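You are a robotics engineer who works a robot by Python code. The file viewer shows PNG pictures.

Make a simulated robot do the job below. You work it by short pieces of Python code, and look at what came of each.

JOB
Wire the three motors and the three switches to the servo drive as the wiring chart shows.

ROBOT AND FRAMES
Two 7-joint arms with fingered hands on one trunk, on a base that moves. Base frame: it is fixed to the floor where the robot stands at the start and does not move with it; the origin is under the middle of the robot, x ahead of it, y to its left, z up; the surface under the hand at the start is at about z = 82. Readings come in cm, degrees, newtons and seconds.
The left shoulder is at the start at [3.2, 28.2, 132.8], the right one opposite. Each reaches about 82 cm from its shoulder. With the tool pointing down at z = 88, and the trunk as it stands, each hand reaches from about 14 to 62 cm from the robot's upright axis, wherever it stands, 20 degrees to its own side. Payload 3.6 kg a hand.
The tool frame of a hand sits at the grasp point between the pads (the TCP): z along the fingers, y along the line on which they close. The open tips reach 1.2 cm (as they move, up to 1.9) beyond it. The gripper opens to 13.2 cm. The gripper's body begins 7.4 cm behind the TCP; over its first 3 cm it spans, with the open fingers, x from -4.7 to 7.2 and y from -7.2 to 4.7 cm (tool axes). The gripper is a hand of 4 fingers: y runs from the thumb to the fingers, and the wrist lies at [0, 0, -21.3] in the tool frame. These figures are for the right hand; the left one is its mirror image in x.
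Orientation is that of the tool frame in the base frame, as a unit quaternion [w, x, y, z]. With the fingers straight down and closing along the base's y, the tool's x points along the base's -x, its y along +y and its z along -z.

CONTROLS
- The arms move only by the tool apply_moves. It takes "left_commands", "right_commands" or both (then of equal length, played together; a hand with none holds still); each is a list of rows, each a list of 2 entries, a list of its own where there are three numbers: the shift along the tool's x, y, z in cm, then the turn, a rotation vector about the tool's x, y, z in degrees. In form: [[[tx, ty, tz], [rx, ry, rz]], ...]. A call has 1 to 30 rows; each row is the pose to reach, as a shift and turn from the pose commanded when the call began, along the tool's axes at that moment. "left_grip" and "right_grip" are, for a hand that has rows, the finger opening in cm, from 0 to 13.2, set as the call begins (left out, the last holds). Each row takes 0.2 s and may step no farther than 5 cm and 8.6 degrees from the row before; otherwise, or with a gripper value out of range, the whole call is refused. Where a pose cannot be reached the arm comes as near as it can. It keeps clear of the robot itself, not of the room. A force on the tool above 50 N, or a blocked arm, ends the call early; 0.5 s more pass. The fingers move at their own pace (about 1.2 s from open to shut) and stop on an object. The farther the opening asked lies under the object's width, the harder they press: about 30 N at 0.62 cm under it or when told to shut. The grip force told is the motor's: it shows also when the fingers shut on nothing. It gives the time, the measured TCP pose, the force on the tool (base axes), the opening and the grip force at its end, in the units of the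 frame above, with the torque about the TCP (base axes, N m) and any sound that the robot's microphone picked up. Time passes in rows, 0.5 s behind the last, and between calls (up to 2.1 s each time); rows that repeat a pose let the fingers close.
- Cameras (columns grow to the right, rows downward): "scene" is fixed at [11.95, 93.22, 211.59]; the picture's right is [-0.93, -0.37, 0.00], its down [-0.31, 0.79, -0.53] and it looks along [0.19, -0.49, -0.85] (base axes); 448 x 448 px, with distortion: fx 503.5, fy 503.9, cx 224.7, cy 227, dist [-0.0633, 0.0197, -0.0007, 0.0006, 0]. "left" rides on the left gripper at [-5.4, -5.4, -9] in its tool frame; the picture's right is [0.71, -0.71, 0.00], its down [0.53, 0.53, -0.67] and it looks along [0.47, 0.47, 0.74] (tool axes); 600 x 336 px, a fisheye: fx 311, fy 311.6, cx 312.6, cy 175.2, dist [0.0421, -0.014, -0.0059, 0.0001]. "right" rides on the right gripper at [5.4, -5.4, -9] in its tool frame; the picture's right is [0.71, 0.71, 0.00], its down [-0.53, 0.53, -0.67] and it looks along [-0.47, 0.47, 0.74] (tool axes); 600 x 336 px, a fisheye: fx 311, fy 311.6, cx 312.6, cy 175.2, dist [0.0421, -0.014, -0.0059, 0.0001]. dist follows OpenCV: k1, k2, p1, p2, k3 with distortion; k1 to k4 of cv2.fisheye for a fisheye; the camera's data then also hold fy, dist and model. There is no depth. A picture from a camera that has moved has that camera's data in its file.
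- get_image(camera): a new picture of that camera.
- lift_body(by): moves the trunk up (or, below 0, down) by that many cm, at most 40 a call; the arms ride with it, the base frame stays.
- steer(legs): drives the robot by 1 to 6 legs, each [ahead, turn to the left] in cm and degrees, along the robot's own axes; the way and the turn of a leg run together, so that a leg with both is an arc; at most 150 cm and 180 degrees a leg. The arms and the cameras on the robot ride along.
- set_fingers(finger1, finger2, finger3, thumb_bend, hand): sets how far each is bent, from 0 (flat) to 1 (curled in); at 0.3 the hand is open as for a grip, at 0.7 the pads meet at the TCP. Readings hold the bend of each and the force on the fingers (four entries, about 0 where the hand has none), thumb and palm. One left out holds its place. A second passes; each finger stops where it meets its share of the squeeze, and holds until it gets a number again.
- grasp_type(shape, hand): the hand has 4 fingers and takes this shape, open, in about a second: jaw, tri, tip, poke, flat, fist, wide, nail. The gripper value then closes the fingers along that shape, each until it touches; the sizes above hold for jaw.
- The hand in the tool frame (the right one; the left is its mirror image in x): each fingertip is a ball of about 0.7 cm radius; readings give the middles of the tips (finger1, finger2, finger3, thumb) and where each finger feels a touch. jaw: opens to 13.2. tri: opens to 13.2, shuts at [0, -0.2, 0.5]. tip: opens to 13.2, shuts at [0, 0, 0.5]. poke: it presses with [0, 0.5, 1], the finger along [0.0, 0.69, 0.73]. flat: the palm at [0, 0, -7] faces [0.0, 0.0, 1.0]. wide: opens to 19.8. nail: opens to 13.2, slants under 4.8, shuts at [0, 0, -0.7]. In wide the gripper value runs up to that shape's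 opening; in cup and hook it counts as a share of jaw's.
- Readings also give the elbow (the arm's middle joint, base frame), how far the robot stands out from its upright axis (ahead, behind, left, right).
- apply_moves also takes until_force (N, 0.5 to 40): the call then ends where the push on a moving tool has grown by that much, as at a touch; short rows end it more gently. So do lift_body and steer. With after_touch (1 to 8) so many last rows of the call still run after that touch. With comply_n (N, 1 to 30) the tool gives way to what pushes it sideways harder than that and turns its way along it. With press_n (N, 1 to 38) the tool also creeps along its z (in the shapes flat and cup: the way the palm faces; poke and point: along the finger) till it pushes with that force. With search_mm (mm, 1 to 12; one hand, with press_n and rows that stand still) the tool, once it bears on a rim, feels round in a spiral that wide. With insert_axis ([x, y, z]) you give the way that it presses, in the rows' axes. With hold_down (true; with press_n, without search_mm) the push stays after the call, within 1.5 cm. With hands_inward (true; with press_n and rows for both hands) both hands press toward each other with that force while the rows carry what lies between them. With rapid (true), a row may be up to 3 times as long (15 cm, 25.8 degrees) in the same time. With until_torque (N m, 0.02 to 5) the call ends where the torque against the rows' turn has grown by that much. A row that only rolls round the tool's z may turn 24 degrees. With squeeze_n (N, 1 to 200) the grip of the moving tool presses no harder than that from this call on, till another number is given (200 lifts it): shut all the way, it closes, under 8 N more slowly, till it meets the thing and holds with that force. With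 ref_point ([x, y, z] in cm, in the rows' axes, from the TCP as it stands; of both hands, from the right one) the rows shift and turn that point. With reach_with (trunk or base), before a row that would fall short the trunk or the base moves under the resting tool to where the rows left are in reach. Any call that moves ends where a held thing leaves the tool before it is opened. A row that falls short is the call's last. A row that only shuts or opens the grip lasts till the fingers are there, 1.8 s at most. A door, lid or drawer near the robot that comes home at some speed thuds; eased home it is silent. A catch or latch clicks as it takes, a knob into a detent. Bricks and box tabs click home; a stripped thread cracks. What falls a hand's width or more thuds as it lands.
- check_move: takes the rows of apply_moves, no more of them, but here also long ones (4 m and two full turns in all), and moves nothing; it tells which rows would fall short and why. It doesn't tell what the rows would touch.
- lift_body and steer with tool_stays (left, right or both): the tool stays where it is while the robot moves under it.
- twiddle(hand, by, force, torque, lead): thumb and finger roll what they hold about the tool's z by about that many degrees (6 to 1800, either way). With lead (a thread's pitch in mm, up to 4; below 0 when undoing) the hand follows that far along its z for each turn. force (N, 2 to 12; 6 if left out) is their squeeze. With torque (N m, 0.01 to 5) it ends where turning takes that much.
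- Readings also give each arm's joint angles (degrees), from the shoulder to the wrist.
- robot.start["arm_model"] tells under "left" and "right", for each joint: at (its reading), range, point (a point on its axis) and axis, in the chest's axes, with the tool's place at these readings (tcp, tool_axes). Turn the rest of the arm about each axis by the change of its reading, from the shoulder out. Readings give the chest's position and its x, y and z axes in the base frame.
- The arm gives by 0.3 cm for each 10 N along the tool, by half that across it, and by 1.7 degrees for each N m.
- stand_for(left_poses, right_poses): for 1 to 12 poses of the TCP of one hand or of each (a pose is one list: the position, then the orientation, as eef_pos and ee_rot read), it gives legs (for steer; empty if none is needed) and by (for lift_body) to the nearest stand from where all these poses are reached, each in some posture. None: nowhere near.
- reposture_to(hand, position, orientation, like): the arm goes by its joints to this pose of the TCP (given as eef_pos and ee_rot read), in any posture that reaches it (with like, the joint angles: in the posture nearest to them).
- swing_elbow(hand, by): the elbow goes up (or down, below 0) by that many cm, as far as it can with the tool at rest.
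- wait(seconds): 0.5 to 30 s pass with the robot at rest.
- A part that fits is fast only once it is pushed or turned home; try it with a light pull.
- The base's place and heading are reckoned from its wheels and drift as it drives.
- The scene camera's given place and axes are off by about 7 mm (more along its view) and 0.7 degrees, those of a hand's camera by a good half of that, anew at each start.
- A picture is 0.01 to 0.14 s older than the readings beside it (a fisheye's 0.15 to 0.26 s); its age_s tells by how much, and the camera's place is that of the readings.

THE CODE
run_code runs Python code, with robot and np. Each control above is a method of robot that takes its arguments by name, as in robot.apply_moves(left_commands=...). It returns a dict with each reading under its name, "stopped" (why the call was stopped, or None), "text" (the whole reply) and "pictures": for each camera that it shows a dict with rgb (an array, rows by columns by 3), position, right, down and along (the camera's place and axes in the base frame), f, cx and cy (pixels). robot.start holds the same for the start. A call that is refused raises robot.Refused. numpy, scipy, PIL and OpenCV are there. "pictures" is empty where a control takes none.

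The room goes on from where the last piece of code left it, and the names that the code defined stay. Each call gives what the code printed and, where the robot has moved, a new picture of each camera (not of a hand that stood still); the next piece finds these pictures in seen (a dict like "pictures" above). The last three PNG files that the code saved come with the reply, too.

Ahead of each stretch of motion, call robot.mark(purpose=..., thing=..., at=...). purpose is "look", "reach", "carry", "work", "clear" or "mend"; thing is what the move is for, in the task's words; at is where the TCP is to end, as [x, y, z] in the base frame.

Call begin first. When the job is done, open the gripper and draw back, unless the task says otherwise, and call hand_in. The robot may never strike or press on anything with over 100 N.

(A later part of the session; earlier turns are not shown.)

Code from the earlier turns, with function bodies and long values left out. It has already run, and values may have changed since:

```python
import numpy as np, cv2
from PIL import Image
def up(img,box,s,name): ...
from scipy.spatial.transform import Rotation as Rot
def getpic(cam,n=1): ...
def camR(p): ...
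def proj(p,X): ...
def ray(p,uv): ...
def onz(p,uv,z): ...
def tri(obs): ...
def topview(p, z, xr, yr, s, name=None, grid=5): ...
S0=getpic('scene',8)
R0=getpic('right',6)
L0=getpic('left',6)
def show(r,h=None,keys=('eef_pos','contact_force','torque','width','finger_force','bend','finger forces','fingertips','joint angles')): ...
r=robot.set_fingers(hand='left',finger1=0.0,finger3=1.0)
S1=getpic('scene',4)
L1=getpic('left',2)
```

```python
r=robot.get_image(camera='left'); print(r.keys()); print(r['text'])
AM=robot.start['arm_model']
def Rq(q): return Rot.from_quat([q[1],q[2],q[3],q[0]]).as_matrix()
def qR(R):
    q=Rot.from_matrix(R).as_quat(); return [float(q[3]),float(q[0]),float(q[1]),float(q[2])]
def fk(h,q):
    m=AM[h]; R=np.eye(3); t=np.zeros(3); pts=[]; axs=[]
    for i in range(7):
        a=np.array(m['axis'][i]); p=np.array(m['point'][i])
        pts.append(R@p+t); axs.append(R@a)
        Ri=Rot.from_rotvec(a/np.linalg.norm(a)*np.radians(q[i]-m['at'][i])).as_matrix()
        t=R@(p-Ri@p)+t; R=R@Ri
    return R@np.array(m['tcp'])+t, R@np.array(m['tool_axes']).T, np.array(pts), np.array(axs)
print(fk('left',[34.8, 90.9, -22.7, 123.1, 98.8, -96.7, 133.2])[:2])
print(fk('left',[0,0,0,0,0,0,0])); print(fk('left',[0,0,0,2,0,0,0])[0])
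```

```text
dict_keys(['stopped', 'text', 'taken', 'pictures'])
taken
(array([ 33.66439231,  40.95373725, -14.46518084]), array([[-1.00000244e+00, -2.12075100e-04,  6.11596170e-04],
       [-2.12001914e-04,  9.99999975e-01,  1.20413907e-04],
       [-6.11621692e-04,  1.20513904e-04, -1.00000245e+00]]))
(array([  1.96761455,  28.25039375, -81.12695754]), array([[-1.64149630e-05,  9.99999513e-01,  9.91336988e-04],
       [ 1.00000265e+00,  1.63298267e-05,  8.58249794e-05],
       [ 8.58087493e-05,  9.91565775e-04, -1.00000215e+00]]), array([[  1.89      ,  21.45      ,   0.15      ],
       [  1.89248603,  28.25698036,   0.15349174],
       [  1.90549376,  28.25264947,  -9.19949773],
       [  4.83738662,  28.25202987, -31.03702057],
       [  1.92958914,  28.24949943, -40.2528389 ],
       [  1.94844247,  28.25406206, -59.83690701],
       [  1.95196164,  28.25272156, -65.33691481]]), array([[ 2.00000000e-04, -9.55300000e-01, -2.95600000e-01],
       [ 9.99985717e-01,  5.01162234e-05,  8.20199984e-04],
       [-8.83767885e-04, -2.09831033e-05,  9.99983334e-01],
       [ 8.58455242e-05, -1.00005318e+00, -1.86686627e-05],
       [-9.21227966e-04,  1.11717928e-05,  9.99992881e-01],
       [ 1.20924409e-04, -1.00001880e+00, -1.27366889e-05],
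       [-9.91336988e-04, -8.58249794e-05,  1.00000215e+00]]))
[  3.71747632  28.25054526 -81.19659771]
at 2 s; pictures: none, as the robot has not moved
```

```python
def toolcam(h):
    p=dict(L0 if h=='left' else R0); s=-1 if h=='left' else 1
    p['position']=np.array([5.4*s,-5.4,-9.]); p['right']=np.array([.7071,.7071*s,0]); p['down']=np.array([-.526*s,.526,-.6684]); p['along']=np.array([-.4726*s,.4726,.7438]); return p
tc=toolcam('left')
def onplane(p,uv,ax,val):
    r=ray(p,uv); return p['position']+r*(val-p['position'][ax])/r[ax]
print('f3 tip',proj(tc,[-1.55,0,-2.01])*2,'th tip',proj(tc,[0,-7.34,.51])*2,'f2',proj(tc,[0,7.28,.48])*2)
for nm,uv,ax in [('f3 d',(702,370),1),('f3 m',(793,497),1),('th d',(948,77),0),('th m',(985,197),0),('f1 d',(190,28),1),('f1 m',(205,189),1),('f3tip',(620,335),1)]:
    print(nm,onplane(tc,np.array(uv)/2,ax,-0.7 if 'tip' not in nm else 0).round(2))
# sockets
def px(box,s,u,v): return np.array([box[0]+(u+.5)/s-.5,box[1]+(v+.5)/s-.5])
bR=(140,40)
Rs={'C':(452,268),'B':(586,370),'A':(710,467),'o3':(833,563),'o2':(947,652),'o1':(1050,734),'g3':(717,656),'g2':(832,737),'g1':(936,811),'oB':(1247,890),'gB':(1139,953)}
Ss={'C':(581,458),'B':(561,491),'A':(542,527),'o3':(521,566),'o2':(498,607),'o1':(475,650),'g3':(470,549),'g2':(448,590),'g1':(425,632),'oB':(419,753),'gB':(366,734)}
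for k in Rs:
    X,e=tri([(R0,px(bR,5,*Rs[k])),(S0,px((0,0),3,*Ss[k]))]); print(k,X.round(2),e)
```

```text
f3 tip [554.25076858 362.93595246] th tip [943.63291346  71.54323058] f2 [428.27697526 472.02737998]
f3 d [ 1.35 -0.7  -0.54]
f3 m [ 3.92 -0.7  -2.23]
th d [-0.7  -7.06 -0.92]
th m [-0.7  -6.23 -3.46]
f1 d [-8.69 -0.7  -1.64]
f1 m [-6.78 -0.7  -3.92]
f3tip [-0.14  0.   -0.18]
C [57.78  1.71 91.35] [array([-4.5,  4.2]), array([2. , 1.7])]
B [57.91  6.38 91.2 ] [array([-4.7,  4.4]), array([2.2, 1.9])]
A [58.   11.08 90.94] [array([-4.1,  3.9]), array([2.1, 1.7])]
o3 [58.06 16.11 90.74] [array([-3.6,  3.5]), array([2. , 1.6])]
o2 [58.17 21.28 90.52] [array([-3.4,  3.3]), array([2.1, 1.6])]
o1 [58.23 26.51 90.34] [array([-3. ,  2.9]), array([2. , 1.4])]
g3 [63.58 16.15 90.63] [array([-4.2,  3.8]), array([2.2, 2.1])]
g2 [63.56 21.33 90.49] [array([-3.7,  3.4]), array([2.1, 1.9])]
g1 [63.56 26.51 90.38] [array([-3.2,  2.9]), array([2. , 1.7])]
oB [58.32 38.48 90.06] [array([-2.4,  2.3]), array([1.9, 1.3])]
gB [63.74 38.56 90.05] [array([-2.7,  2.5]), array([2.1, 1.7])]
at 2 s; pictures: none, as the robot has not moved
```

```python
r=robot.wait(seconds=0.5); show(r,'left')
L1=getpic('left',2)
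im=np.ascontiguousarray(cv2.resize(L1['rgb'],None,fx=2,fy=2,interpolation=cv2.INTER_CUBIC))
for t in r['left_fingertips']:
    u=proj(tc,t)*2+.5; d=np.linalg.norm(np.array(t)-tc['position']); cv2.circle(im,(int(u[0]),int(u[1])),int(2*311*.7/d),(255,0,0),1)
Image.fromarray(im).save('a.png')
```

```text
t 2.6 stopped: None
left {'eef_pos': [33.79, 41.04, 117.6], 'contact_force': [-0.5, -0.7, 1.4], 'torque': [-0.01, 0.0, 0.02], 'width': 10.62, 'finger_force': 0.1, 'bend': [0.07, 0.3, 0.96, 0.32], 'finger forces': [0.0, 0.0, 0.1, 0.1, 0.0, 0.0], 'fingertips': [[-9.6, -0.02, -1.01], [-0.03, 7.28, 0.48], [-1.77, 0.04, -3.17], [-0.02, -7.34, 0.51]], 'joint angles': [34.8, 90.9, -22.7, 123.1, 98.8, -96.7, 133.2]}
at 3 s; pictures: scene, a.png
```

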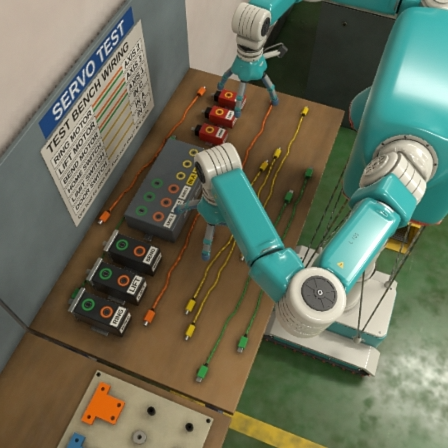

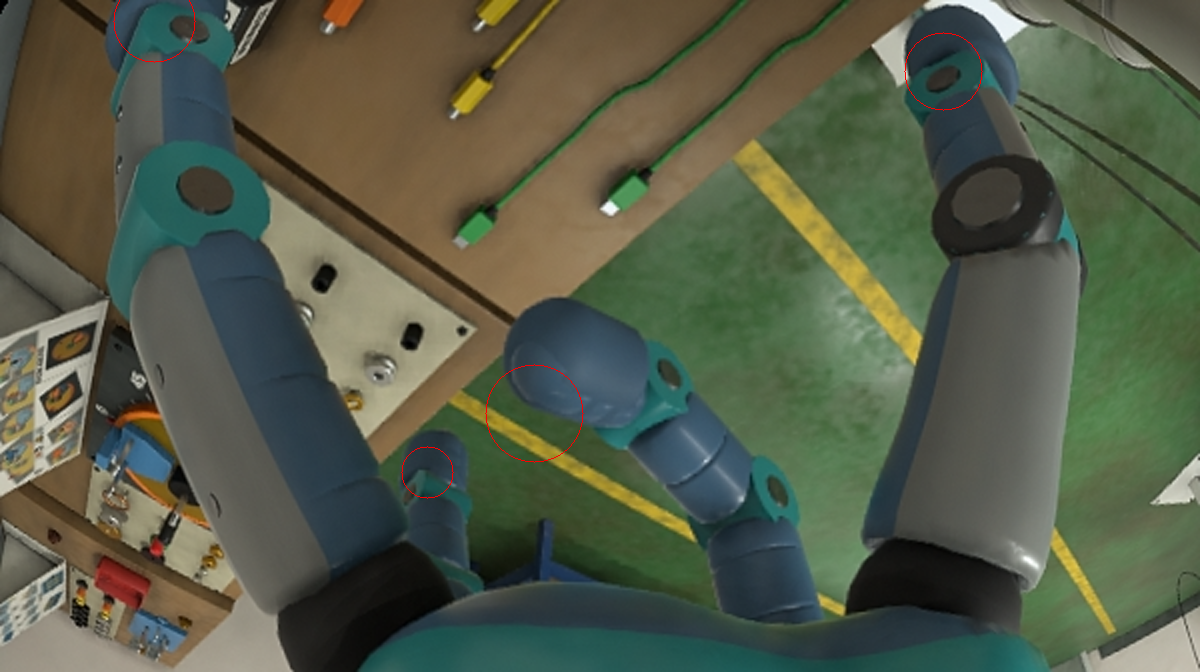

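```python
im=np.clip((S0['rgbf']/255)**0.7*255,0,255)
up(im,(240,90,448,400),4.5,'a.png')
up(np.clip((L0['rgbf']/255)**0.7*255,0,255),(400,0,600,200),5,'b.png')
for z in (0,10,20,30):
    print(z,[onz(S0,px((0,0),3,*u),z).round(1).tolist() for u in [(1075,1020),(1160,855),(905,790),(1130,1130),(1190,850),(890,740),(790,1010)]])
for z in (95,100,105,110,120,130):
    print(z,[onz(S0,px((0,0),3,*u),z).round(1).tolist() for u in [(1030,560),(1045,590),(1270,680),(1230,670)]])
```

```text
0 [[-15.1, 2.7, 0.0], [-21.2, -28.1, 0.0], [19.2, -24.6, 0.0], [-26.3, 15.7, 0.0], [-25.4, -30.7, 0.0], [24.1, -32.5, 0.0], [24.2, 16.4, 0.0]]
10 [[-13.8, 7.0, 10.0], [-19.6, -22.4, 10.0], [18.8, -19.0, 10.0], [-24.5, 19.4, 10.0], [-23.6, -24.8, 10.0], [23.5, -26.5, 10.0], [23.6, 20.0, 10.0]]
20 [[-12.6, 11.3, 20.0], [-18.0, -16.6, 20.0], [18.5, -13.5, 20.0], [-22.7, 23.0, 20.0], [-21.9, -19.0, 20.0], [23.0, -20.6, 20.0], [23.0, 23.6, 20.0]]
30 [[-11.3, 15.6, 30.0], [-16.5, -10.9, 30.0], [18.2, -7.9, 30.0], [-20.9, 26.7, 30.0], [-20.1, -13.1, 30.0], [22.4, -14.6, 30.0], [22.5, 27.3, 30.0]]
95 [[12.0, -0.1, 95.0], [9.8, 2.9, 95.0], [-12.1, 5.1, 95.0], [-8.5, 5.4, 95.0]]
100 [[12.0, 3.9, 100.0], [9.8, 6.7, 100.0], [-11.1, 8.9, 100.0], [-7.6, 9.1, 100.0]]
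105 [[12.0, 7.9, 105.0], [9.9, 10.6, 105.0], [-10.1, 12.6, 105.0], [-6.7, 12.9, 105.0]]
110 [[12.0, 11.9, 110.0], [10.0, 14.5, 110.0], [-9.0, 16.4, 110.0], [-5.8, 16.7, 110.0]]
120 [[12.0, 19.9, 120.0], [10.2, 22.2, 120.0], [-7.0, 24.0, 120.0], [-4.1, 24.2, 120.0]]
130 [[12.0, 27.9, 130.0], [10.4, 30.0, 130.0], [-4.9, 31.5, 130.0], [-2.3, 31.7, 130.0]]
at 3 s; pictures: a.png, b.png
```

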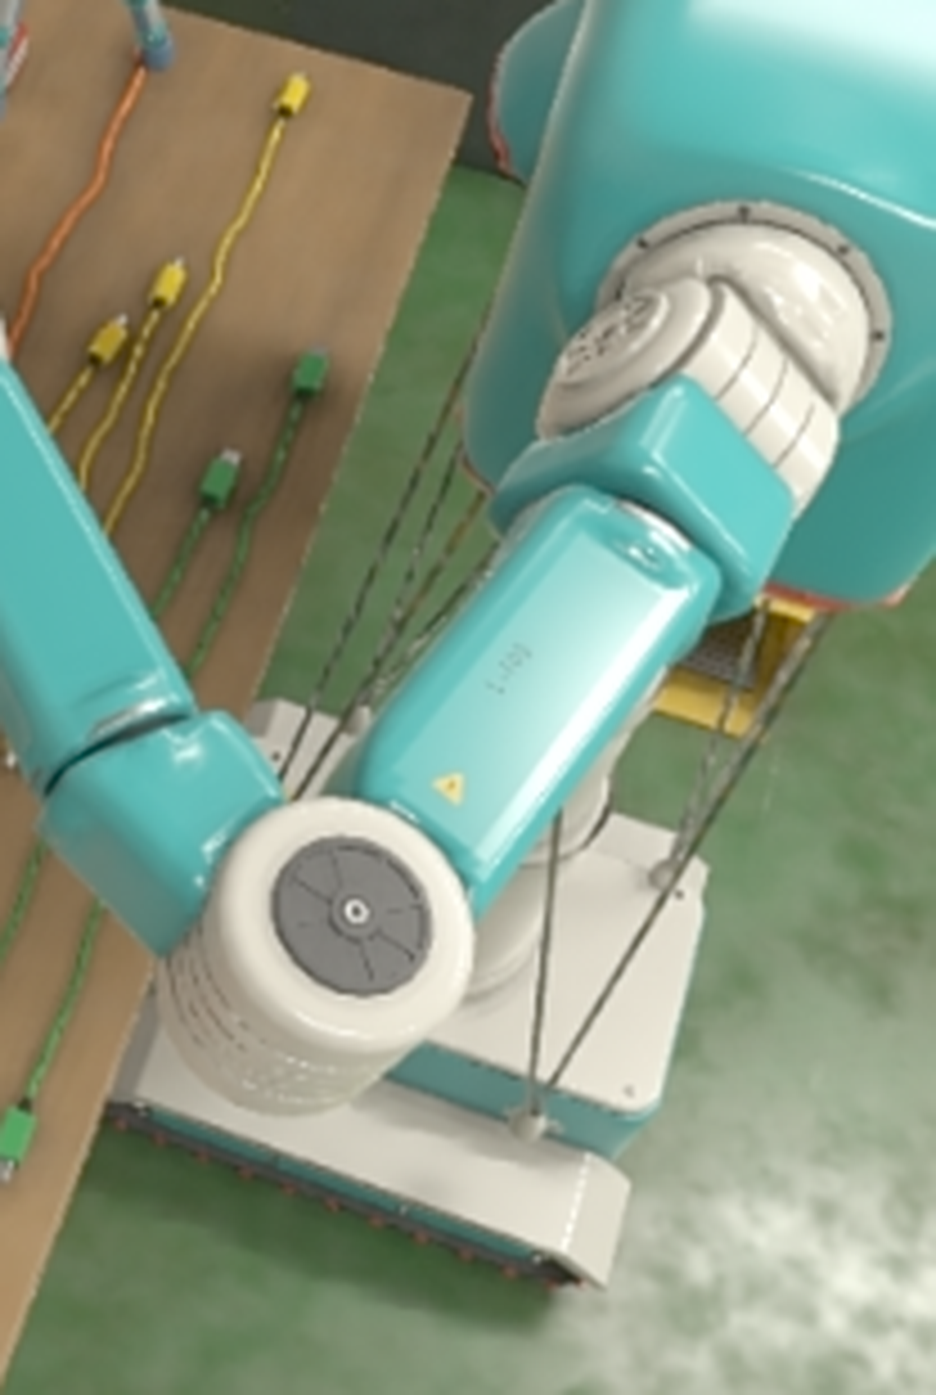

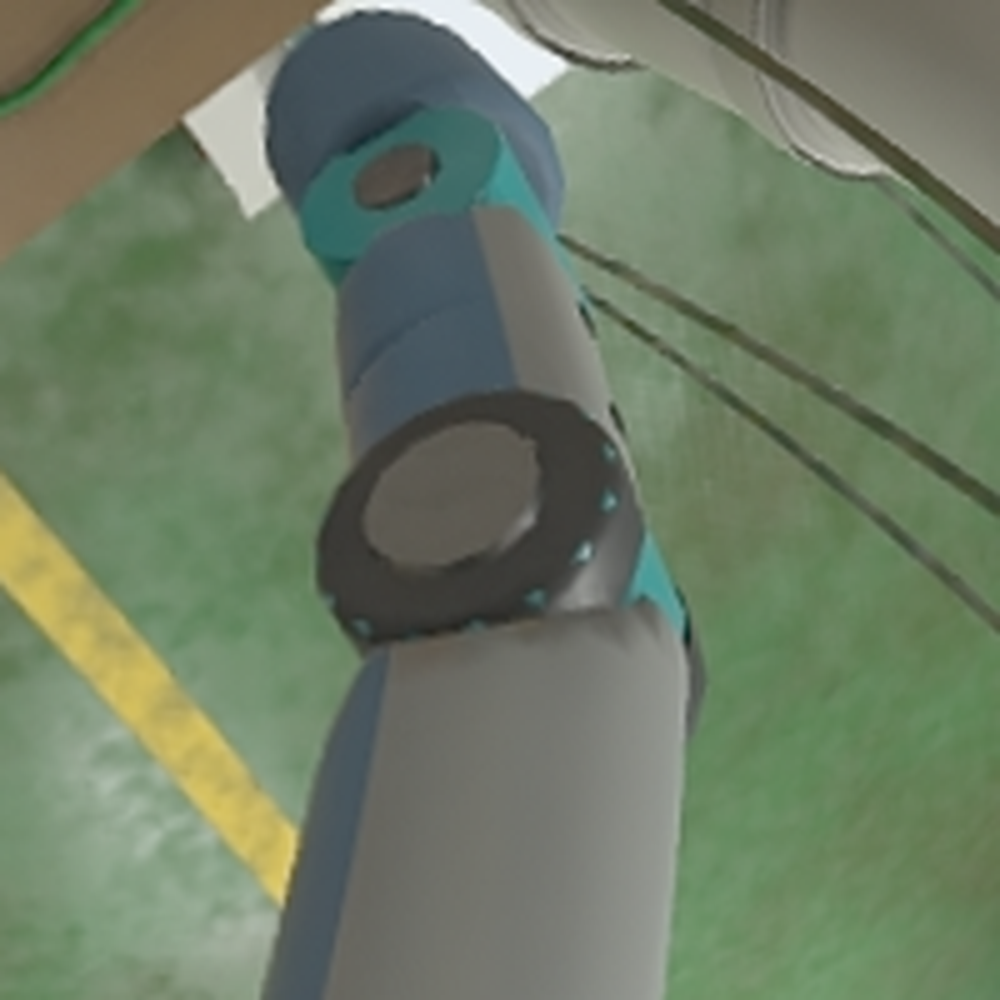

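```python
Z=np.array([0,0,1.])
def unit(v): v=np.array(v,float); return v/np.linalg.norm(v)
def hdir(a): return np.array([np.cos(np.radians(a)),np.sin(np.radians(a)),0])
PS={'left':np.array([-1.,0,0]),'right':np.array([1.,0,0])}   # pin side in the tool frame
def mkR(z,p,ps):
    A=np.array([ps,np.cross([0,0,1],ps),[0,0,1]]).T
    B=np.array([p,np.cross(z,p),z]).T
    return B@A.T
def Rpick(h,ang,th=50,ps=None):
    d=hdir(ang); t=np.radians(th)
    return mkR(np.sin(t)*d-np.cos(t)*Z,np.cos(t)*d+np.sin(t)*Z,PS[h] if ps is None else np.array(ps,float))
def Rins(h,ang,ph=40,ps=None):
    f=hdir(ang); t=np.radians(ph)
    return mkR(np.sin(t)*f-np.cos(t)*Z,-np.cos(t)*f-np.sin(t)*Z,PS[h] if ps is None else np.array(ps,float))
def PP(p,R): return [float(x) for x in p]+qR(R)
for nm,kw in [('far vertical',dict(left_poses=[[80,28,90,0,0,1,0]])),
  ('greenRING',dict(left_poses=[PP([65,59,92],Rins('left',90))])),
  ('O3b',dict(right_poses=[PP([70,-30,83.5],Rpick('right',-90))])),
  ('G3b',dict(right_poses=[PP([70,-4,83.5],Rpick('right',-90,10))]))]:
    try:
        r=robot.stand_for(**kw); print(nm,r['text'])
    except Exception as e: print(nm,e)
r=robot.check_move(left_commands=[[[-46,-13,27],[0,0,0]]]); print(r['text'])
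r=robot.check_move(left_commands=[[[-32,-13,27],[0,0,0]]]); print(r['text'])
r=robot.check_move(left_commands=[[[-27,-13,27],[0,0,0]]]); print(r['text'])
```

```text
far vertical legs: [[0.0, 45.0], [10.61, 0.0], [0.0, -105.0]]
by: -10.0
greenRING legs: [[0.0, 45.0], [10.61, 0.0], [0.0, -60.0]]
by: -20.0
O3b legs: [[7.5, 0.0], [0.0, 30.0]]
by: -20.0
G3b legs: [[0.0, 45.0], [10.61, 0.0], [0.0, -15.0]]
by: -20.0
left hand would fall short: row 1 (row 1: the arm is stretched; short by 20.4 cm and 0.0 degrees; no clear posture reaches the last pose from here; it does with the base 20.0 cm ahead and 0.0 to the left and the trunk moved by -15.0; with reach_with the robot looks for a place from which the rows are in reach)
left fingertips at the last pose, as now bent (base frame): [[89.5, 28.0, 91.6], [79.9, 35.3, 90.1], [81.7, 28.0, 93.8], [79.9, 20.7, 90.1]]
left hand would fall short: row 1 (row 1: the arm is stretched; short by 5.9 cm and 0.0 degrees; the last pose is in reach with the trunk moved by -25.0 cm; with reach_with the robot looks for a place from which the rows are in reach)
left fingertips at the last pose, as now bent (base frame): [[75.5, 28.0, 91.6], [65.9, 35.3, 90.1], [67.7, 28.0, 93.8], [65.9, 20.7, 90.1]]
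left hand would fall short: row 1 (row 1: the arm is stretched; short by 0.6 cm and 0.0 degrees; the last pose is in reach with the trunk moved by -5.0 cm; with reach_with the robot looks for a place from which the rows are in reach)
left fingertips at the last pose, as now bent (base frame): [[70.5, 28.0, 91.6], [60.9, 35.3, 90.1], [62.7, 28.0, 93.8], [60.9, 20.7, 90.1]]
at 3 s; pictures: scene
```

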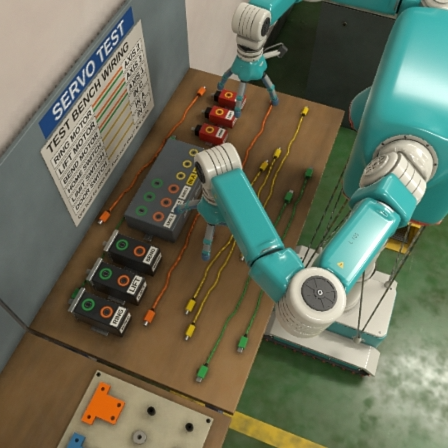

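```python
for z in (90,84):
  for x in (62,63,64,65,66,67,68,70,72,74,76):
    r=robot.check_move(left_commands=[[[-(x-33.9),-13,117.5-z],[0,0,0]]]); print(z,x,r['text'].split('\n')[0][60:190])
for nm,kw in [('vert90',dict(left_poses=[[90,28,90,0,0,1,0]])),('vert100',dict(left_poses=[[100,28,90,0,0,1,0]])),('both',dict(left_poses=[[74,28,90,0,0,1,0]],right_poses=[[74,-28,90,0,0,1,0]])),('both',dict(left_poses=[[80,28,90,0,0,1,0]],right_poses=[[80,-28,90,0,0,1,0]])),
  ('all',dict(left_poses=[PP([65,59,92],Rins('left',90))],right_poses=[PP([70,-30,83.5],Rpick('right',-90))]))]:
    try:
        r=robot.stand_for(**kw); print(nm,r['text'])
    except Exception as e: print(nm,e)
```

```text
90 62 ed; short by 2.0 cm and 0.0 degrees; the last pose is in reach with the trunk moved by -5.0 cm; with reach_with the robot looks fo
90 63 ed; short by 3.0 cm and 0.0 degrees; the last pose is in reach with the trunk moved by -10.0 cm; with reach_with the robot looks f
90 64 ed; short by 4.1 cm and 0.0 degrees; the last pose is in reach with the trunk moved by -15.0 cm; with reach_with the robot looks f
90 65 ed; short by 5.2 cm and 0.0 degrees; the last pose is in reach with the trunk moved by -20.0 cm; with reach_with the robot looks f
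90 66 ed; short by 6.2 cm and 0.0 degrees; the last pose is in reach with the trunk moved by -30.0 cm; with reach_with the robot looks f
90 67 ed; short by 7.3 cm and 0.0 degrees; no clear posture reaches the last pose from here; it does with the base 10.0 cm ahead and 0.0
90 68 ed; short by 8.3 cm and 0.0 degrees; no clear posture reaches the last pose from here; it does with the base 10.0 cm ahead and 0.0
90 70 ed; short by 10.4 cm and 0.0 degrees; no clear posture reaches the last pose from here; it does with the base 10.0 cm ahead and 0.
90 72 ed; short by 12.4 cm and 0.0 degrees; no clear posture reaches the last pose from here; it does with the base 20.0 cm ahead and 0.
90 74 ed; short by 14.4 cm and 0.0 degrees; no clear posture reaches the last pose from here; it does with the base 20.0 cm ahead and 0.
90 76 ed; short by 16.5 cm and 0.0 degrees; no clear posture reaches the last pose from here; it does with the base 20.0 cm ahead and 0.
84 62 ed; short by 4.8 cm and 0.0 degrees; the last pose is in reach with the trunk moved by -15.0 cm; with reach_with the robot looks f
84 63 ed; short by 5.8 cm and 0.0 degrees; the last pose is in reach with the trunk moved by -15.0 cm; with reach_with the robot looks f
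84 64 ed; short by 6.8 cm and 0.0 degrees; the last pose is in reach with the trunk moved by -20.0 cm; with reach_with the robot looks f
84 65 ed; short by 7.8 cm and 0.0 degrees; the last pose is in reach with the trunk moved by -25.0 cm; with reach_with the robot looks f
84 66 ed; short by 8.8 cm and 0.0 degrees; the last pose is in reach with the trunk moved by -30.0 cm; with reach_with the robot looks f
84 67 ed; short by 9.8 cm and 0.0 degrees; the last pose is in reach with the trunk moved by -35.0 cm; with reach_with the robot looks f
84 68 ed; short by 10.8 cm and 0.0 degrees; no clear posture reaches the last pose from here; it does with the base 10.0 cm ahead and 0.
84 70 ed; short by 12.8 cm and 0.0 degrees; no clear posture reaches the last pose from here; it does with the base 10.0 cm ahead and 0.
84 72 ed; short by 14.8 cm and 0.0 degrees; no clear posture reaches the last pose from here; it does with the base 10.0 cm ahead and 0.
84 74 ed; short by 16.8 cm and 0.0 degrees; no clear posture reaches the last pose from here; it does with the base 20.0 cm ahead and 0.
84 76 ed; short by 18.6 cm and 0.0 degrees; no clear posture reaches the last pose from here; it does with the base 20.0 cm ahead and 0.
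vert90 legs: [[120.0, 0.0]]
by: 0.0
vert100 legs: [[120.0, 0.0]]
by: 0.0
both legs: [[120.0, 0.0]]
by: -20.0
both legs: [[120.0, 0.0]]
by: -10.0
all legs: [[0.0, 63.4], [16.77, 0.0], [0.0, -63.4]]
by: -30.0
at 3 s; pictures: scene
```

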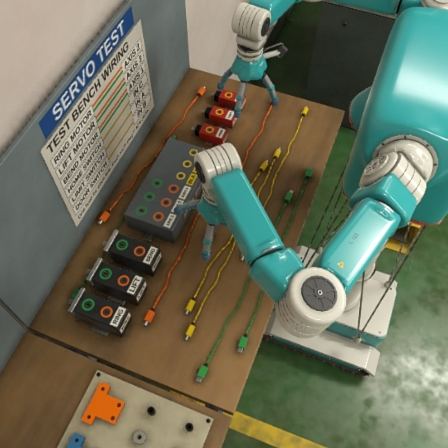

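```python
def Rz(a): return Rot.from_euler('z',a,degrees=True).as_matrix()
def swivel_set(h,pc,Rc,p,R,step=10):
    """all postures for a pose, by elbow swivel (0 = elbow straight out, + = up)"""
    m=AM[h]; lo,hi=np.array(m['range']).T; sg=1 if h=='left' else -1
    pl=Rc.T@(np.array(p)-pc); Rl=Rc.T@R
    sh=np.array([1.9,28.25*sg,.15]); w=pl-21.3*Rl[:,2]; d=np.linalg.norm(w-sh); u=(w-sh)/d
    if d>60.1: return d,[]
    upv=unit(Z-u*u[2]); out=np.cross(upv,u)*sg
    a=(31.33**2-28.95**2+d*d)/(2*d); rr=np.sqrt(max(31.33**2-a*a,0))
    res=[]
    from scipy.optimize import least_squares
    q=np.array(m['at'],float)
    for sw in range(-90,91,step):
        e=sh+a*u+rr*(np.cos(np.radians(sw))*out+np.sin(np.radians(sw))*upv)
        def f1(x):
            _,_,pts,_=fk(h,np.r_[x,0,0,0]); return np.r_[pts[3]-e,pts[5]-w]
        best=None
        for x0 in (q[:4],[60,50,-40,90],[0,90,0,90],[90,30,0,60]):
            s=least_squares(f1,np.clip(x0,lo[:4]+.1,hi[:4]-.1),bounds=(lo[:4],hi[:4]),max_nfev=30)
            if s.cost<0.05: best=s.x;break
        if best is None: continue
        _,R0_,pts,ax=fk(h,np.r_[best,0,0,0])
        A=np.array([ax[4],ax[5],np.cross(ax[4],ax[5])]).T; u_,s_,v_=np.linalg.svd(A); A=u_@v_
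        e3=Rot.from_matrix(A.T@Rl@R0_.T@A).as_euler('XYX',degrees=True); s7=np.sign(ax[4]@ax[6])
        wrap=lambda x:(x+180)%360-180
        for j5,j6,j7 in ((e3[0],e3[1],e3[2]*s7),(wrap(e3[0]+180),-e3[1],wrap(e3[2]+180)*s7)):
            if j6<0:
                qq=np.r_[best,j5,j6,j7]; res.append((sw,qq,Rc@e+pc,bool(np.all(qq>lo)&np.all(qq<hi))))
        q[:4]=best
    return d,res
def chest(x,y,hd,dz): return np.array([x,y,132.2+dz])+Rz(hd)@np.array([-0.1*dz,0,0]),Rz(hd)
def rep(nm,h,st,p,R,step=30):
    d,res=swivel_set(h,*chest(*st),p,R,step)
    print(nm,h,st,'d=%.1f'%d)
    for sw,qq,e,ok in res: print('   ',sw,qq.round(0).tolist(),e.round(0).tolist(),'' if ok else 'X')
st=(5.5,1,20,-17)
rep('O1b','right',st,[44,-35,83.5],Rpick('right',-90))
rep('O2b','right',st,[49,-6,83.5],Rpick('right',-75))
rep('AX1','right',st,[59,29,90],Rins('right',40))
rep('O3b','right',st,[70,-30,83.5],Rpick('right',-90,ps=[0,-1,0]))
rep('O1a','left',st,[43.6,26,83.5],Rpick('left',90))
rep('O2a','left',st,[49,54.5,83.5],Rpick('left',75))
rep('RING','left',st,[59,59,91],Rins('left',20))
```

```text
O1b right (5.5, 1, 20, -17) d=31.8
    -90 [-5.0, -1.0, 6.0, 127.0, -59.0, -119.0, 160.0] [19.0, -24.0, 84.0] X
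    -60 [-4.0, 25.0, -9.0, 127.0, -31.0, -139.0, -175.0] [23.0, -36.0, 87.0] X
    -30 [4.0, 50.0, -28.0, 128.0, 16.0, -143.0, -130.0] [31.0, -44.0, 95.0] X
    0 [26.0, 69.0, -58.0, 129.0, 50.0, -128.0, -97.0] [39.0, -46.0, 105.0] X
O2b right (5.5, 1, 20, -17) d=46.7
    -90 [22.0, -12.0, -24.0, 91.0, -58.0, -134.0, -177.0] [28.0, -12.0, 88.0] X
AX1 right (5.5, 1, 20, -17) d=54.4
O3b right (5.5, 1, 20, -17) d=55.6
O1a left (5.5, 1, 20, -17) d=51.6
    -90 [29.0, -21.0, -29.0, 75.0, -55.0, -119.0, -180.0] [18.0, 21.0, 91.0] X
O2a left (5.5, 1, 20, -17) d=50.0
RING left (5.5, 1, 20, -17) d=54.0
at 3 s; pictures: none, as the robot has not moved
```

```python
wrap=lambda x:(x+180)%360-180
def subp1(k,u,v):
    u=u-k*(k@u); v=v-k*(k@v); return np.degrees(np.arctan2(k@np.cross(u,v),u@v))
def rv(k,a): return Rot.from_rotvec(np.array(k)*np.radians(a)).as_matrix()
def three(k1,k2,k3,R):
    # R = rot(k1,a) rot(k2,b) rot(k3,c)
    t=R@k3; out=[]
    A=k1@(k3-k2*(k2@k3)); B=k1@np.cross(k2,k3); C=k1@t-(k1@k2)*(k2@k3); n=np.hypot(A,B)
    if abs(C)>n: return out
    for s in (1,-1):
        b=np.degrees(np.arctan2(B,A)+s*np.arccos(C/n)); Rb=rv(k2,b); a=subp1(k1,Rb@k3,t)
        M=Rb.T@rv(k1,a).T@R; x=unit(np.cross(k3,k2)); c=subp1(k3,x,M@x); out.append(wrap(np.array([a,b,c])))
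    return out
ZERO={h:fk(h,np.zeros(7)) for h in AM}
def swivel_set(h,pc,Rc,p,R,step=10,sws=None):
    m=AM[h]; lo,hi=np.array(m['range']).T; sg=1 if h=='left' else -1
    t0,R0_,P0,A0=ZERO[h]; A0=np.array([unit(a) for a in A0])
    pl=Rc.T@(np.array(p)-pc); Rl=Rc.T@R
    sh=np.array([1.9,28.25*sg,.15]); w=pl-21.3*Rl[:,2]; d=np.linalg.norm(w-sh); u=(w-sh)/d
    js=np.linspace(12,160,75); W=np.array([P0[3]+rv(A0[3],j)@(P0[5]-P0[3]) for j in js]); D=np.linalg.norm(W-sh,axis=1)
    if d>D.max(): return d,[]
    j4=np.interp(d,D[::-1],js[::-1]); w0=P0[3]+rv(A0[3],j4)@(P0[5]-P0[3]); u0=unit(w0-sh); e0=P0[3]-sh; n0=unit(e0-u0*(u0@e0))
    upv=unit(Z-u*u[2]); out=np.cross(upv,u)*sg; res=[]
    for sw in (range(-90,121,step) if sws is None else sws):
        n=np.cos(np.radians(sw))*out+np.sin(np.radians(sw))*upv
        Rs=np.array([u,n,np.cross(u,n)]).T@np.array([u0,n0,np.cross(u0,n0)])
        s1=three(A0[0],A0[1],A0[2],Rs)
        if not s1: continue
        s1=min(s1,key=lambda x:np.sum(np.maximum(lo[:3]-x,0)+np.maximum(x-hi[:3],0)))
        s2=three(A0[4],A0[5],A0[6],(Rs@rv(A0[3],j4)).T@Rl@R0_.T)
        if not s2: continue
        s2=min(s2,key=lambda x:x[1])
        qq=np.r_[s1,j4,s2]; res.append((sw,qq,Rc@(sh+Rs@e0)+pc,bool(np.all(qq>lo)&np.all(qq<hi))))
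    return d,res
rep('now','left',(0,0,0,0),[33.9,41,117.5],Rq([0,0,1,0]),30)
rep('O1b','right',st,[44,-35,83.5],Rpick('right',-90))
rep('O2b','right',st,[49,-6,83.5],Rpick('right',-75))
rep('AX1','right',st,[59,29,90],Rins('right',40))
rep('O3b','right',st,[70,-30,83.5],Rpick('right',-90,ps=[0,-1,0]))
rep('O1a','left',st,[43.6,26,83.5],Rpick('left',90))
rep('O2a','left',st,[49,54.5,83.5],Rpick('left',75))
rep('RING','left',st,[59,59,91],Rins('left',20))
```

```text
now left (0, 0, 0, 0) d=35.0
    -90 [40.0, 19.0, 27.0, 120.0, 0.0, -164.0, 68.0] [24.0, 37.0, 112.0] X
    -60 [31.0, 43.0, 13.0, 120.0, 66.0, -148.0, 125.0] [19.0, 48.0, 115.0] X
    -30 [28.0, 67.0, -2.0, 120.0, 86.0, -121.0, 134.0] [14.0, 56.0, 124.0] X
    0 [45.0, 91.0, -34.0, 120.0, 100.0, -95.0, 132.0] [11.0, 58.0, 136.0] 
    30 [-34.0, 124.0, 31.0, 120.0, 114.0, -69.0, 124.0] [10.0, 54.0, 148.0] 
    60 [-20.0, 148.0, 1.0, 120.0, 138.0, -47.0, 106.0] [12.0, 45.0, 157.0] X
    90 [157.0, 41.0, 167.0, 120.0, -180.0, -37.0, 68.0] [16.0, 34.0, 160.0] X
    120 [148.0, 18.0, 152.0, 120.0, -138.0, -47.0, 31.0] [21.0, 23.0, 157.0] X
O1b right (5.5, 1, 20, -17) d=31.8
    -90 [-5.0, -1.0, 6.0, 128.0, -59.0, -119.0, 160.0] [19.0, -24.0, 84.0] X
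    -60 [-4.0, 25.0, -9.0, 128.0, -31.0, -139.0, -175.0] [24.0, -36.0, 87.0] X
    -30 [4.0, 50.0, -28.0, 128.0, 16.0, -143.0, -130.0] [31.0, -44.0, 94.0] X
    0 [28.0, 69.0, -59.0, 128.0, 51.0, -127.0, -97.0] [39.0, -46.0, 105.0] X
    30 [72.0, 72.0, -110.0, 128.0, 69.0, -103.0, -82.0] [45.0, -41.0, 115.0] 
    60 [101.0, 55.0, -147.0, 128.0, 81.0, -76.0, -75.0] [48.0, -31.0, 123.0] 
    90 [112.0, 31.0, -167.0, 128.0, 92.0, -48.0, -73.0] [47.0, -18.0, 126.0] X
    120 [115.0, 5.0, 177.0, 128.0, 111.0, -21.0, -83.0] [43.0, -6.0, 123.0] X
O2b right (5.5, 1, 20, -17) d=46.7
    -90 [23.0, -12.0, -23.0, 90.0, -57.0, -133.0, -177.0] [28.0, -12.0, 88.0] X
    -60 [35.0, 6.0, -41.0, 90.0, -15.0, -146.0, -149.0] [36.0, -17.0, 90.0] X
    -30 [51.0, 18.0, -62.0, 90.0, 36.0, -142.0, -112.0] [43.0, -19.0, 97.0] X
    0 [70.0, 24.0, -86.0, 90.0, 70.0, -125.0, -94.0] [48.0, -18.0, 106.0] X
    30 [90.0, 21.0, -110.0, 90.0, 92.0, -103.0, -90.0] [48.0, -13.0, 114.0] 
    60 [108.0, 11.0, -132.0, 90.0, 113.0, -82.0, -95.0] [44.0, -7.0, 121.0] 
    90 [121.0, -5.0, -151.0, 90.0, 137.0, -64.0, -108.0] [37.0, -0.0, 123.0] X
    120 [129.0, -24.0, -169.0, 90.0, 170.0, -54.0, -131.0] [29.0, 5.0, 121.0] X
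AX1 right (5.5, 1, 20, -17) d=54.4
    -90 [53.0, -21.0, -9.0, 62.0, -11.0, -74.0, -75.0] [33.0, -3.0, 98.0] 
    -60 [59.0, -8.0, -32.0, 62.0, 10.0, -74.0, -58.0] [39.0, -6.0, 100.0] 
    -30 [70.0, 3.0, -55.0, 62.0, 31.0, -69.0, -42.0] [43.0, -8.0, 104.0] 
    0 [84.0, 9.0, -78.0, 62.0, 50.0, -58.0, -29.0] [45.0, -8.0, 111.0] 
    30 [99.0, 9.0, -102.0, 62.0, 69.0, -44.0, -18.0] [44.0, -6.0, 117.0] 
    60 [112.0, 3.0, -126.0, 62.0, 91.0, -29.0, -14.0] [41.0, -3.0, 122.0] 
    90 [123.0, -8.0, -149.0, 62.0, 131.0, -14.0, -30.0] [35.0, 1.0, 123.0] X
    120 [129.0, -22.0, -172.0, 62.0, -133.0, -14.0, -102.0] [30.0, 4.0, 122.0] X
O3b right (5.5, 1, 20, -17) d=55.6
    -90 [44.0, 10.0, 18.0, 57.0, -51.0, -106.0, -91.0] [42.0, -20.0, 95.0] 
    -60 [42.0, 24.0, -9.0, 57.0, -21.0, -114.0, -78.0] [43.0, -25.0, 96.0] 
    -30 [48.0, 36.0, -37.0, 57.0, 12.0, -115.0, -62.0] [46.0, -29.0, 100.0] X
    0 [60.0, 45.0, -68.0, 57.0, 44.0, -108.0, -48.0] [48.0, -30.0, 106.0] 
    30 [75.0, 46.0, -103.0, 57.0, 72.0, -96.0, -40.0] [49.0, -28.0, 111.0] 
    60 [88.0, 39.0, -135.0, 57.0, 98.0, -81.0, -39.0] [50.0, -24.0, 115.0] 
    90 [95.0, 28.0, -164.0, 57.0, 126.0, -68.0, -44.0] [49.0, -18.0, 117.0] X
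    120 [96.0, 14.0, 169.0, 57.0, 158.0, -59.0, -57.0] [48.0, -12.0, 115.0] X
O1a left (5.5, 1, 20, -17) d=51.6
    -90 [31.0, -21.0, -28.0, 73.0, -54.0, -119.0, -179.0] [18.0, 21.0, 91.0] X
    -60 [43.0, -7.0, -47.0, 73.0, -19.0, -130.0, -161.0] [21.0, 28.0, 93.0] X
    -30 [59.0, 2.0, -66.0, 73.0, 20.0, -130.0, -137.0] [25.0, 32.0, 99.0] X
    0 [76.0, 6.0, -87.0, 73.0, 54.0, -119.0, -119.0] [29.0, 33.0, 106.0] X
    30 [93.0, 4.0, -108.0, 73.0, 80.0, -102.0, -112.0] [30.0, 30.0, 113.0] 
    60 [109.0, -4.0, -128.0, 73.0, 104.0, -83.0, -112.0] [30.0, 24.0, 118.0] 
    90 [122.0, -17.0, -147.0, 73.0, 130.0, -67.0, -121.0] [28.0, 17.0, 120.0] X
    120 [131.0, -33.0, -166.0, 73.0, 162.0, -56.0, -139.0] [24.0, 10.0, 118.0] X
O2a left (5.5, 1, 20, -17) d=50.0
    -90 [33.0, -1.0, 3.0, 79.0, -43.0, -84.0, 147.0] [17.0, 33.0, 90.0] 
    -60 [35.0, 17.0, -21.0, 79.0, -21.0, -94.0, 164.0] [16.0, 41.0, 92.0] 
    -30 [46.0, 32.0, -46.0, 79.0, 4.0, -97.0, -177.0] [17.0, 48.0, 98.0] X
    0 [62.0, 41.0, -76.0, 79.0, 28.0, -91.0, -158.0] [20.0, 50.0, 106.0] 
    30 [82.0, 40.0, -107.0, 79.0, 50.0, -79.0, -142.0] [23.0, 49.0, 114.0] 
    60 [98.0, 31.0, -136.0, 79.0, 69.0, -62.0, -132.0] [27.0, 43.0, 119.0] 
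    90 [108.0, 15.0, -161.0, 79.0, 89.0, -43.0, -127.0] [29.0, 35.0, 121.0] X
    120 [110.0, -3.0, 175.0, 79.0, 119.0, -24.0, -136.0] [30.0, 27.0, 119.0] X
RING left (5.5, 1, 20, -17) d=54.0
    -90 [50.0, 13.0, 19.0, 64.0, 6.0, -75.0, -98.0] [22.0, 41.0, 98.0] 
    -60 [49.0, 28.0, -7.0, 64.0, 26.0, -71.0, -82.0] [19.0, 47.0, 100.0] 
    -30 [54.0, 42.0, -35.0, 64.0, 45.0, -61.0, -67.0] [17.0, 52.0, 105.0] 
    0 [68.0, 51.0, -68.0, 64.0, 64.0, -48.0, -55.0] [17.0, 54.0, 111.0] 
    30 [86.0, 53.0, -104.0, 64.0, 83.0, -32.0, -48.0] [19.0, 53.0, 118.0] 
    60 [102.0, 45.0, -138.0, 64.0, 114.0, -16.0, -55.0] [22.0, 49.0, 123.0] 
    90 [109.0, 31.0, -167.0, 64.0, -147.0, -10.0, -129.0] [26.0, 43.0, 124.0] X
    120 [109.0, 16.0, 167.0, 64.0, -95.0, -25.0, -157.0] [29.0, 37.0, 123.0] X
at 3 s; pictures: none, as the robot has not moved
```

```python
def feas(h,st,p,R):
    d,res=swivel_set(h,*chest(*st),p,R,10); lo,hi=np.array(AM[h]['range']).T
    ok=[sw for sw,qq,e,_ in res if np.all(qq>lo+4) and np.all(qq<hi-4) and e[2]>92]
    return 'd%.0f:%s'%(d,('%d..%d'%(min(ok),max(ok)) if ok else '-'))
poses=[('O1b','right',[44,-35,83.5],Rpick('right',-90)),('O2b','right',[49,-6,83.5],Rpick('right',-75)),('AX1r','right',[59,29,90],Rins('right',45)),('AX3r','right',[59,18,90],Rins('right',40)),
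('O3b','right',[70,-30,83.5],Rpick('right',-90,ps=[0,-1,0])),('G3b','right',[70,-4,83.5],Rpick('right',-90,5,ps=[0,-1,0])),('O1a','left',[43.6,26,83.5],Rpick('left',90)),('O2a','left',[49,54.5,83.5],Rpick('left',75)),('RING','left',[59,59,91],Rins('left',20)),
('Y1b','right',[32,-36,83.5],Rpick('right',-90)),('Y2b','right',[37.7,-7,83.5],Rpick('right',-90)),('Y1a','left',[32,26,83.5],Rpick('left',90)),('Y2a','left',[37,54,83.5],Rpick('left',90)),
('INC','left',[59,2.4,90],Rins('left',-20)),('DOOR','right',[57.6,-28,90],Rins('right',0)),('G1a','left',[23,52,83.5],Rpick('left',90)),('G2a','left',[30,63,83.5],Rpick('left',90)),('G2bL','left',[32,10,83.5],Rpick('left',-120)),('G2bR','right',[32,10,83.5],Rpick('right',-120)),
('gRING','left',[65,59,91],Rins('left',90)),('gRINGB','left',[65,59,91],Rins('left',90,ps=[0,-1,0])),('gAX1','left',[65,29,90],Rins('left',90)),('gAX2-','left',[65,23.5,90],Rins('left',-90)),('gAX3-','left',[65,18,90],Rins('left',-90))]
sts=[(0,0,0,0),(5.5,1,20,0),(5.5,1,20,-8),(5.5,1,20,-15),(5.5,1,0,0),(5.5,1,0,-8),(5.5,1,-15,0),(5.5,1,-15,-8),(5.5,1,-15,-15)]
print('       ',*['%-16s'%(str(s).replace(' ','')) for s in sts])
for nm,h,p,R in poses: print('%-7s'%nm,*['%-16s'%feas(h,s,p,R) for s in sts])
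```

```text
(0,0,0,0)        (5.5,1,20,0)     (5.5,1,20,-8)    (5.5,1,20,-15)   (5.5,1,0,0)      (5.5,1,0,-8)     (5.5,1,-15,0)    (5.5,1,-15,-8)   (5.5,1,-15,-15) 
O1b     d56:-90..60      d45:-80..60      d38:20..60       d33:20..50       d51:-80..60      d46:10..60       d57:-90..60      d52:-10..60      d48:10..70      
O2b     d67:-            d57:-90..50      d52:10..60       d48:20..70       d63:-            d59:-20..50      d68:-            d63:-            d60:-           
AX1r    d72:-            d61:-            d57:-80..70      d55:-80..80      d68:-            d65:-            d72:-            d69:-            d68:-           
AX3r    d65:-            d53:-90..60      d49:-90..70      d46:-90..70      d61:-            d57:-70..70      d66:-            d63:-            d60:-           
O3b     d78:-            d65:-            d60:-90..70      d56:-90..60      d73:-            d69:-            d79:-            d76:-            d73:-           
G3b     d78:-            d64:-            d60:-90..60      d58:-90..60      d73:-            d70:-            d79:-            d76:-            d74:-           
O1a     d58:-90..60      d61:-            d56:-80..60      d52:20..80       d54:-90..60      d49:10..60       d49:0..60        d43:10..60       d38:20..60      
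O2a     d56:-30..70      d60:-40..60      d55:-90..60      d51:-80..60      d52:-90..70      d47:-90..60      d48:-90..70      d42:-90..60      d37:-20..50     
RING    d57:-90..70      d61:-            d57:-90..60      d55:-90..60      d52:-90..70      d49:-90..60      d48:-90..70      d44:-90..50      d42:-70..90     
Y1b     d47:-80..60      d39:-90..50      d31:20..50       d25:-            d44:-90..50      d37:20..50       d48:-80..50      d42:10..60       d37:20..70      
Y2b     d63:-            d53:0..50        d48:10..70       d44:10..80       d59:-30..10      d54:10..60       d63:-            d58:-            d55:20..30      
Y1a     d50:0..50        d53:-90..50      d47:10..70       d43:20..90       d47:0..50        d41:10..60       d43:0..50        d37:10..60       d31:10..70      
Y2a     d51:-50..70      d54:-50..60      d48:-90..60      d44:-10..60      d47:-50..60      d40:-90..60      d43:-90..70      d36:-90..60      d31:10..50      
INC     d56:-90..60      d59:-60..50      d55:-70..70      d53:-70..90      d52:-90..60      d47:-90..70      d46:-90..60      d41:-90..60      d38:-50..70     
DOOR    d49:-90..60      d38:-90..60      d32:-90..50      d28:-50..60      d45:-90..60      d40:-90..60      d51:-90..60      d47:-90..60      d44:-70..60     
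G1a     d42:-50..60      d44:-50..60      d37:-90..60      d32:20..50       d39:-50..70      d32:-90..60      d37:-40..90      d29:-70..90      d23:-           
G2a     d49:-90..70      d51:-90..60      d45:-90..60      d41:-20..60      d45:-90..70      d39:-90..60      d43:-90..90      d36:-90..80      d31:-40..20     
G2bL    d52:-90..60      d55:-90..20      d50:-80..60      d46:-50..70      d48:-90..60      d42:-80..60      d44:-90..60      d37:-80..60      d32:-40..50     
G2bR    d74:-            d65:-            d60:-            d57:10..60       d70:-            d66:-            d74:-            d70:-            d67:-           
gRING   d70:-            d74:-            d71:-            d69:-            d65:-            d61:-            d59:-90..70      d55:-90..60      d53:-90..50     
gRINGB  d70:-            d74:-            d71:-            d69:-            d65:-            d61:-            d59:-90..70      d55:-90..60      d53:-90..50     
gAX1    d69:-            d73:-            d70:-            d68:-            d65:-            d61:-            d58:-90..60      d54:-90..60      d52:10..60      
gAX2-   d69:-            d73:-            d70:-            d67:-            d64:-            d60:20..70       d57:30..70       d54:-50..-20     d51:-70..10     
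gAX3-   d68:-            d72:-            d69:-            d67:-            d63:-            d60:-            d57:70..70       d53:-70..0       d50:-80..20
at 3 s; pictures: none, as the robot has not moved
```

```python
robot.mark(purpose='reach',thing='right plug of the front orange lead',at=[44,-35,83.5])
r=robot.set_fingers(hand='right',finger1=0.55,finger2=0.56,thumb_bend=0.56,finger3=1.0); show(r,'right')
r=robot.steer(legs=[[5.4,20]]); print(r['text'])
r=robot.lift_body(by=-11); print(r['text'])
LAST=r
```

```text
t 4.6 stopped: None
right {'eef_pos': [41.77, 1.78, 118.45], 'contact_force': [-0.4, -0.2, -0.7], 'torque': [-0.01, -0.03, 0.01], 'width': 2.84, 'finger_force': 0.1, 'bend': [0.55, 0.56, 0.89, 0.57], 'finger forces': [0.1, 0.0, 0.1, 0.0, 0.0, 0.0], 'fingertips': [[3.11, 0.03, 0.43], [0.04, 3.04, 0.52], [1.66, 0.04, -1.95], [-0.01, -3.0, 0.43]], 'joint angles': [91.0, 19.8, -64.5, 85.2, 91.0, -98.5, -6.9]}
t: 6.7
left_eef_pos: [23.42, 49.63, 117.47]
left_ee_rot: [-0.001, -0.174, 0.985, 0.0]
left_contact_force: [-0.6, -0.7, -0.2]
left_torque: [-0.02, -0.01, 0.02]
left_width: 10.62
left_finger_force: 0.1
left_shape: fingers
left_bend: [0.07, 0.3, 1.0, 0.32]
left_finger forces: [0.0, 0.0, 0.1, 0.1, 0.0, 0.0]
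left_fingertips: [[-9.6, -0.02, -1.01], [-0.03, 7.28, 0.48], [-1.67, 0.02, -3.88], [-0.02, -7.34, 0.51]]
left_joint angles: [34.9, 90.9, -22.7, 123.1, 98.8, -96.7, 133.2]
left_elbow: [-4.17, 58.19, 135.5]
right_eef_pos: [44.11, 15.48, 118.63]
right_ee_rot: [-0.001, -0.173, 0.985, 0.001]
right_contact_force: [0.3, 0.2, 0.0]
right_torque: [0.0, 0.02, 0.0]
right_width: 2.83
right_finger_force: 0.1
right_shape: fingers
right_bend: [0.55, 0.56, 1.0, 0.57]
right_finger forces: [0.0, 0.0, 0.0, 0.0, 0.0, 0.1]
right_fingertips: [[3.11, 0.03, 0.43], [0.04, 3.04, 0.52], [1.67, -0.01, -3.74], [-0.01, -3.0, 0.43]]
right_joint angles: [91.0, 19.9, -64.4, 85.2, 91.0, -98.6, -6.9]
right_elbow: [47.86, -13.04, 135.6]
trunk travel left (down, up): [-60.0, 7.6]
robot x, y, heading: [5.88, -0.43, 20.2]
stands out: [46.3, 25.9, 65.1, 34.8]
chest position: [5.64, -0.47, 132.32]
chest axes: [[0.9399, 0.3415, -0.0024], [-0.3415, 0.9399, -0.0001], [0.0022, 0.0009, 1.0]]
t: 8.7
left_eef_pos: [23.3, 49.68, 106.6]
left_ee_rot: [0.0, -0.174, 0.985, 0.0]
left_contact_force: [0.0, 0.1, 0.1]
left_torque: [0.01, -0.02, -0.02]
left_width: 10.62
left_finger_force: 0.1
left_shape: fingers
left_bend: [0.07, 0.3, 1.0, 0.32]
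left_finger forces: [0.0, 0.1, 0.0, 0.0, 0.0, 0.0]
left_fingertips: [[-9.6, -0.02, -1.01], [-0.03, 7.28, 0.48], [-1.67, 0.02, -3.88], [-0.02, -7.34, 0.51]]
left_joint angles: [35.6, 92.4, -24.0, 123.5, 99.2, -95.0, 133.0]
left_elbow: [-3.94, 58.11, 125.36]
right_eef_pos: [43.95, 15.55, 107.53]
right_ee_rot: [-0.001, -0.173, 0.985, 0.001]
right_contact_force: [0.0, 0.3, 0.4]
right_torque: [0.04, -0.01, 0.02]
right_width: 2.83
right_finger_force: 0.1
right_shape: fingers
right_bend: [0.55, 0.56, 1.0, 0.57]
right_finger forces: [0.1, 0.1, 0.0, 0.1, 0.1, 0.0]
right_fingertips: [[3.11, 0.03, 0.43], [0.04, 3.04, 0.52], [1.67, -0.01, -3.74], [-0.01, -3.0, 0.43]]
right_joint angles: [84.5, 16.0, -54.8, 85.7, 82.1, -107.4, -7.0]
right_elbow: [47.25, -11.85, 121.0]
trunk travel left (down, up): [-49.0, 18.6]
robot x, y, heading: [5.88, -0.43, 20.2]
stands out: [46.2, 26.1, 65.3, 34.5]
chest position: [5.78, -0.39, 121.59]
chest axes: [[0.9398, 0.3416, -0.0117], [-0.3416, 0.9398, 0.0], [0.011, 0.004, 0.9999]]
at 9 s; pictures: scene, right, left
```

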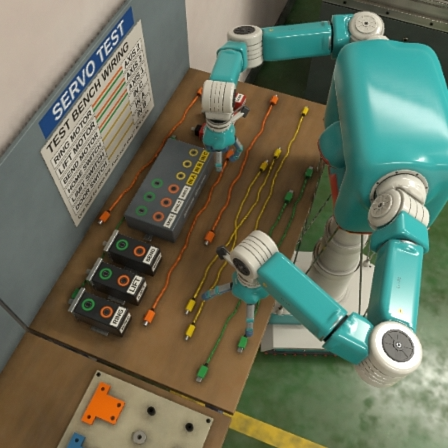

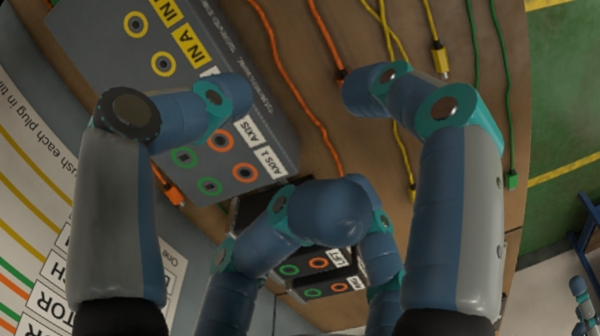

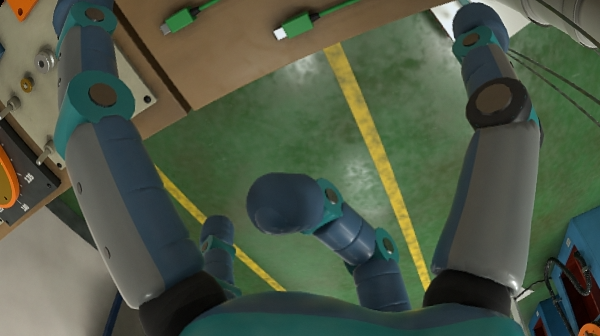

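```python
S2=getpic('scene',8); R2=getpic('right',5); L2=getpic('left',5)
def overlay(p,h,r,s=2,name='a.png',extra=[]):
    tc=toolcam(h)
    im=np.ascontiguousarray(cv2.resize(p['rgb'],None,fx=s,fy=s,interpolation=cv2.INTER_CUBIC))
    for t in r[h+'_fingertips']:
        u=(proj(tc,t)+.5)*s-.5; d=np.linalg.norm(np.array(t)-tc['position']); cv2.circle(im,(int(u[0]),int(u[1])),int(s*311*.7/d),(255,0,0),1)
    Image.fromarray(im).save(name)
overlay(R2,'right',LAST,2.5,'a.png'); overlay(L2,'left',LAST,2,'b.png')
topview(S2,82.9,(15,80),(-45,70),13,'c.png')
```

```text
at 9 s; pictures: a.png, b.png, c.png
```

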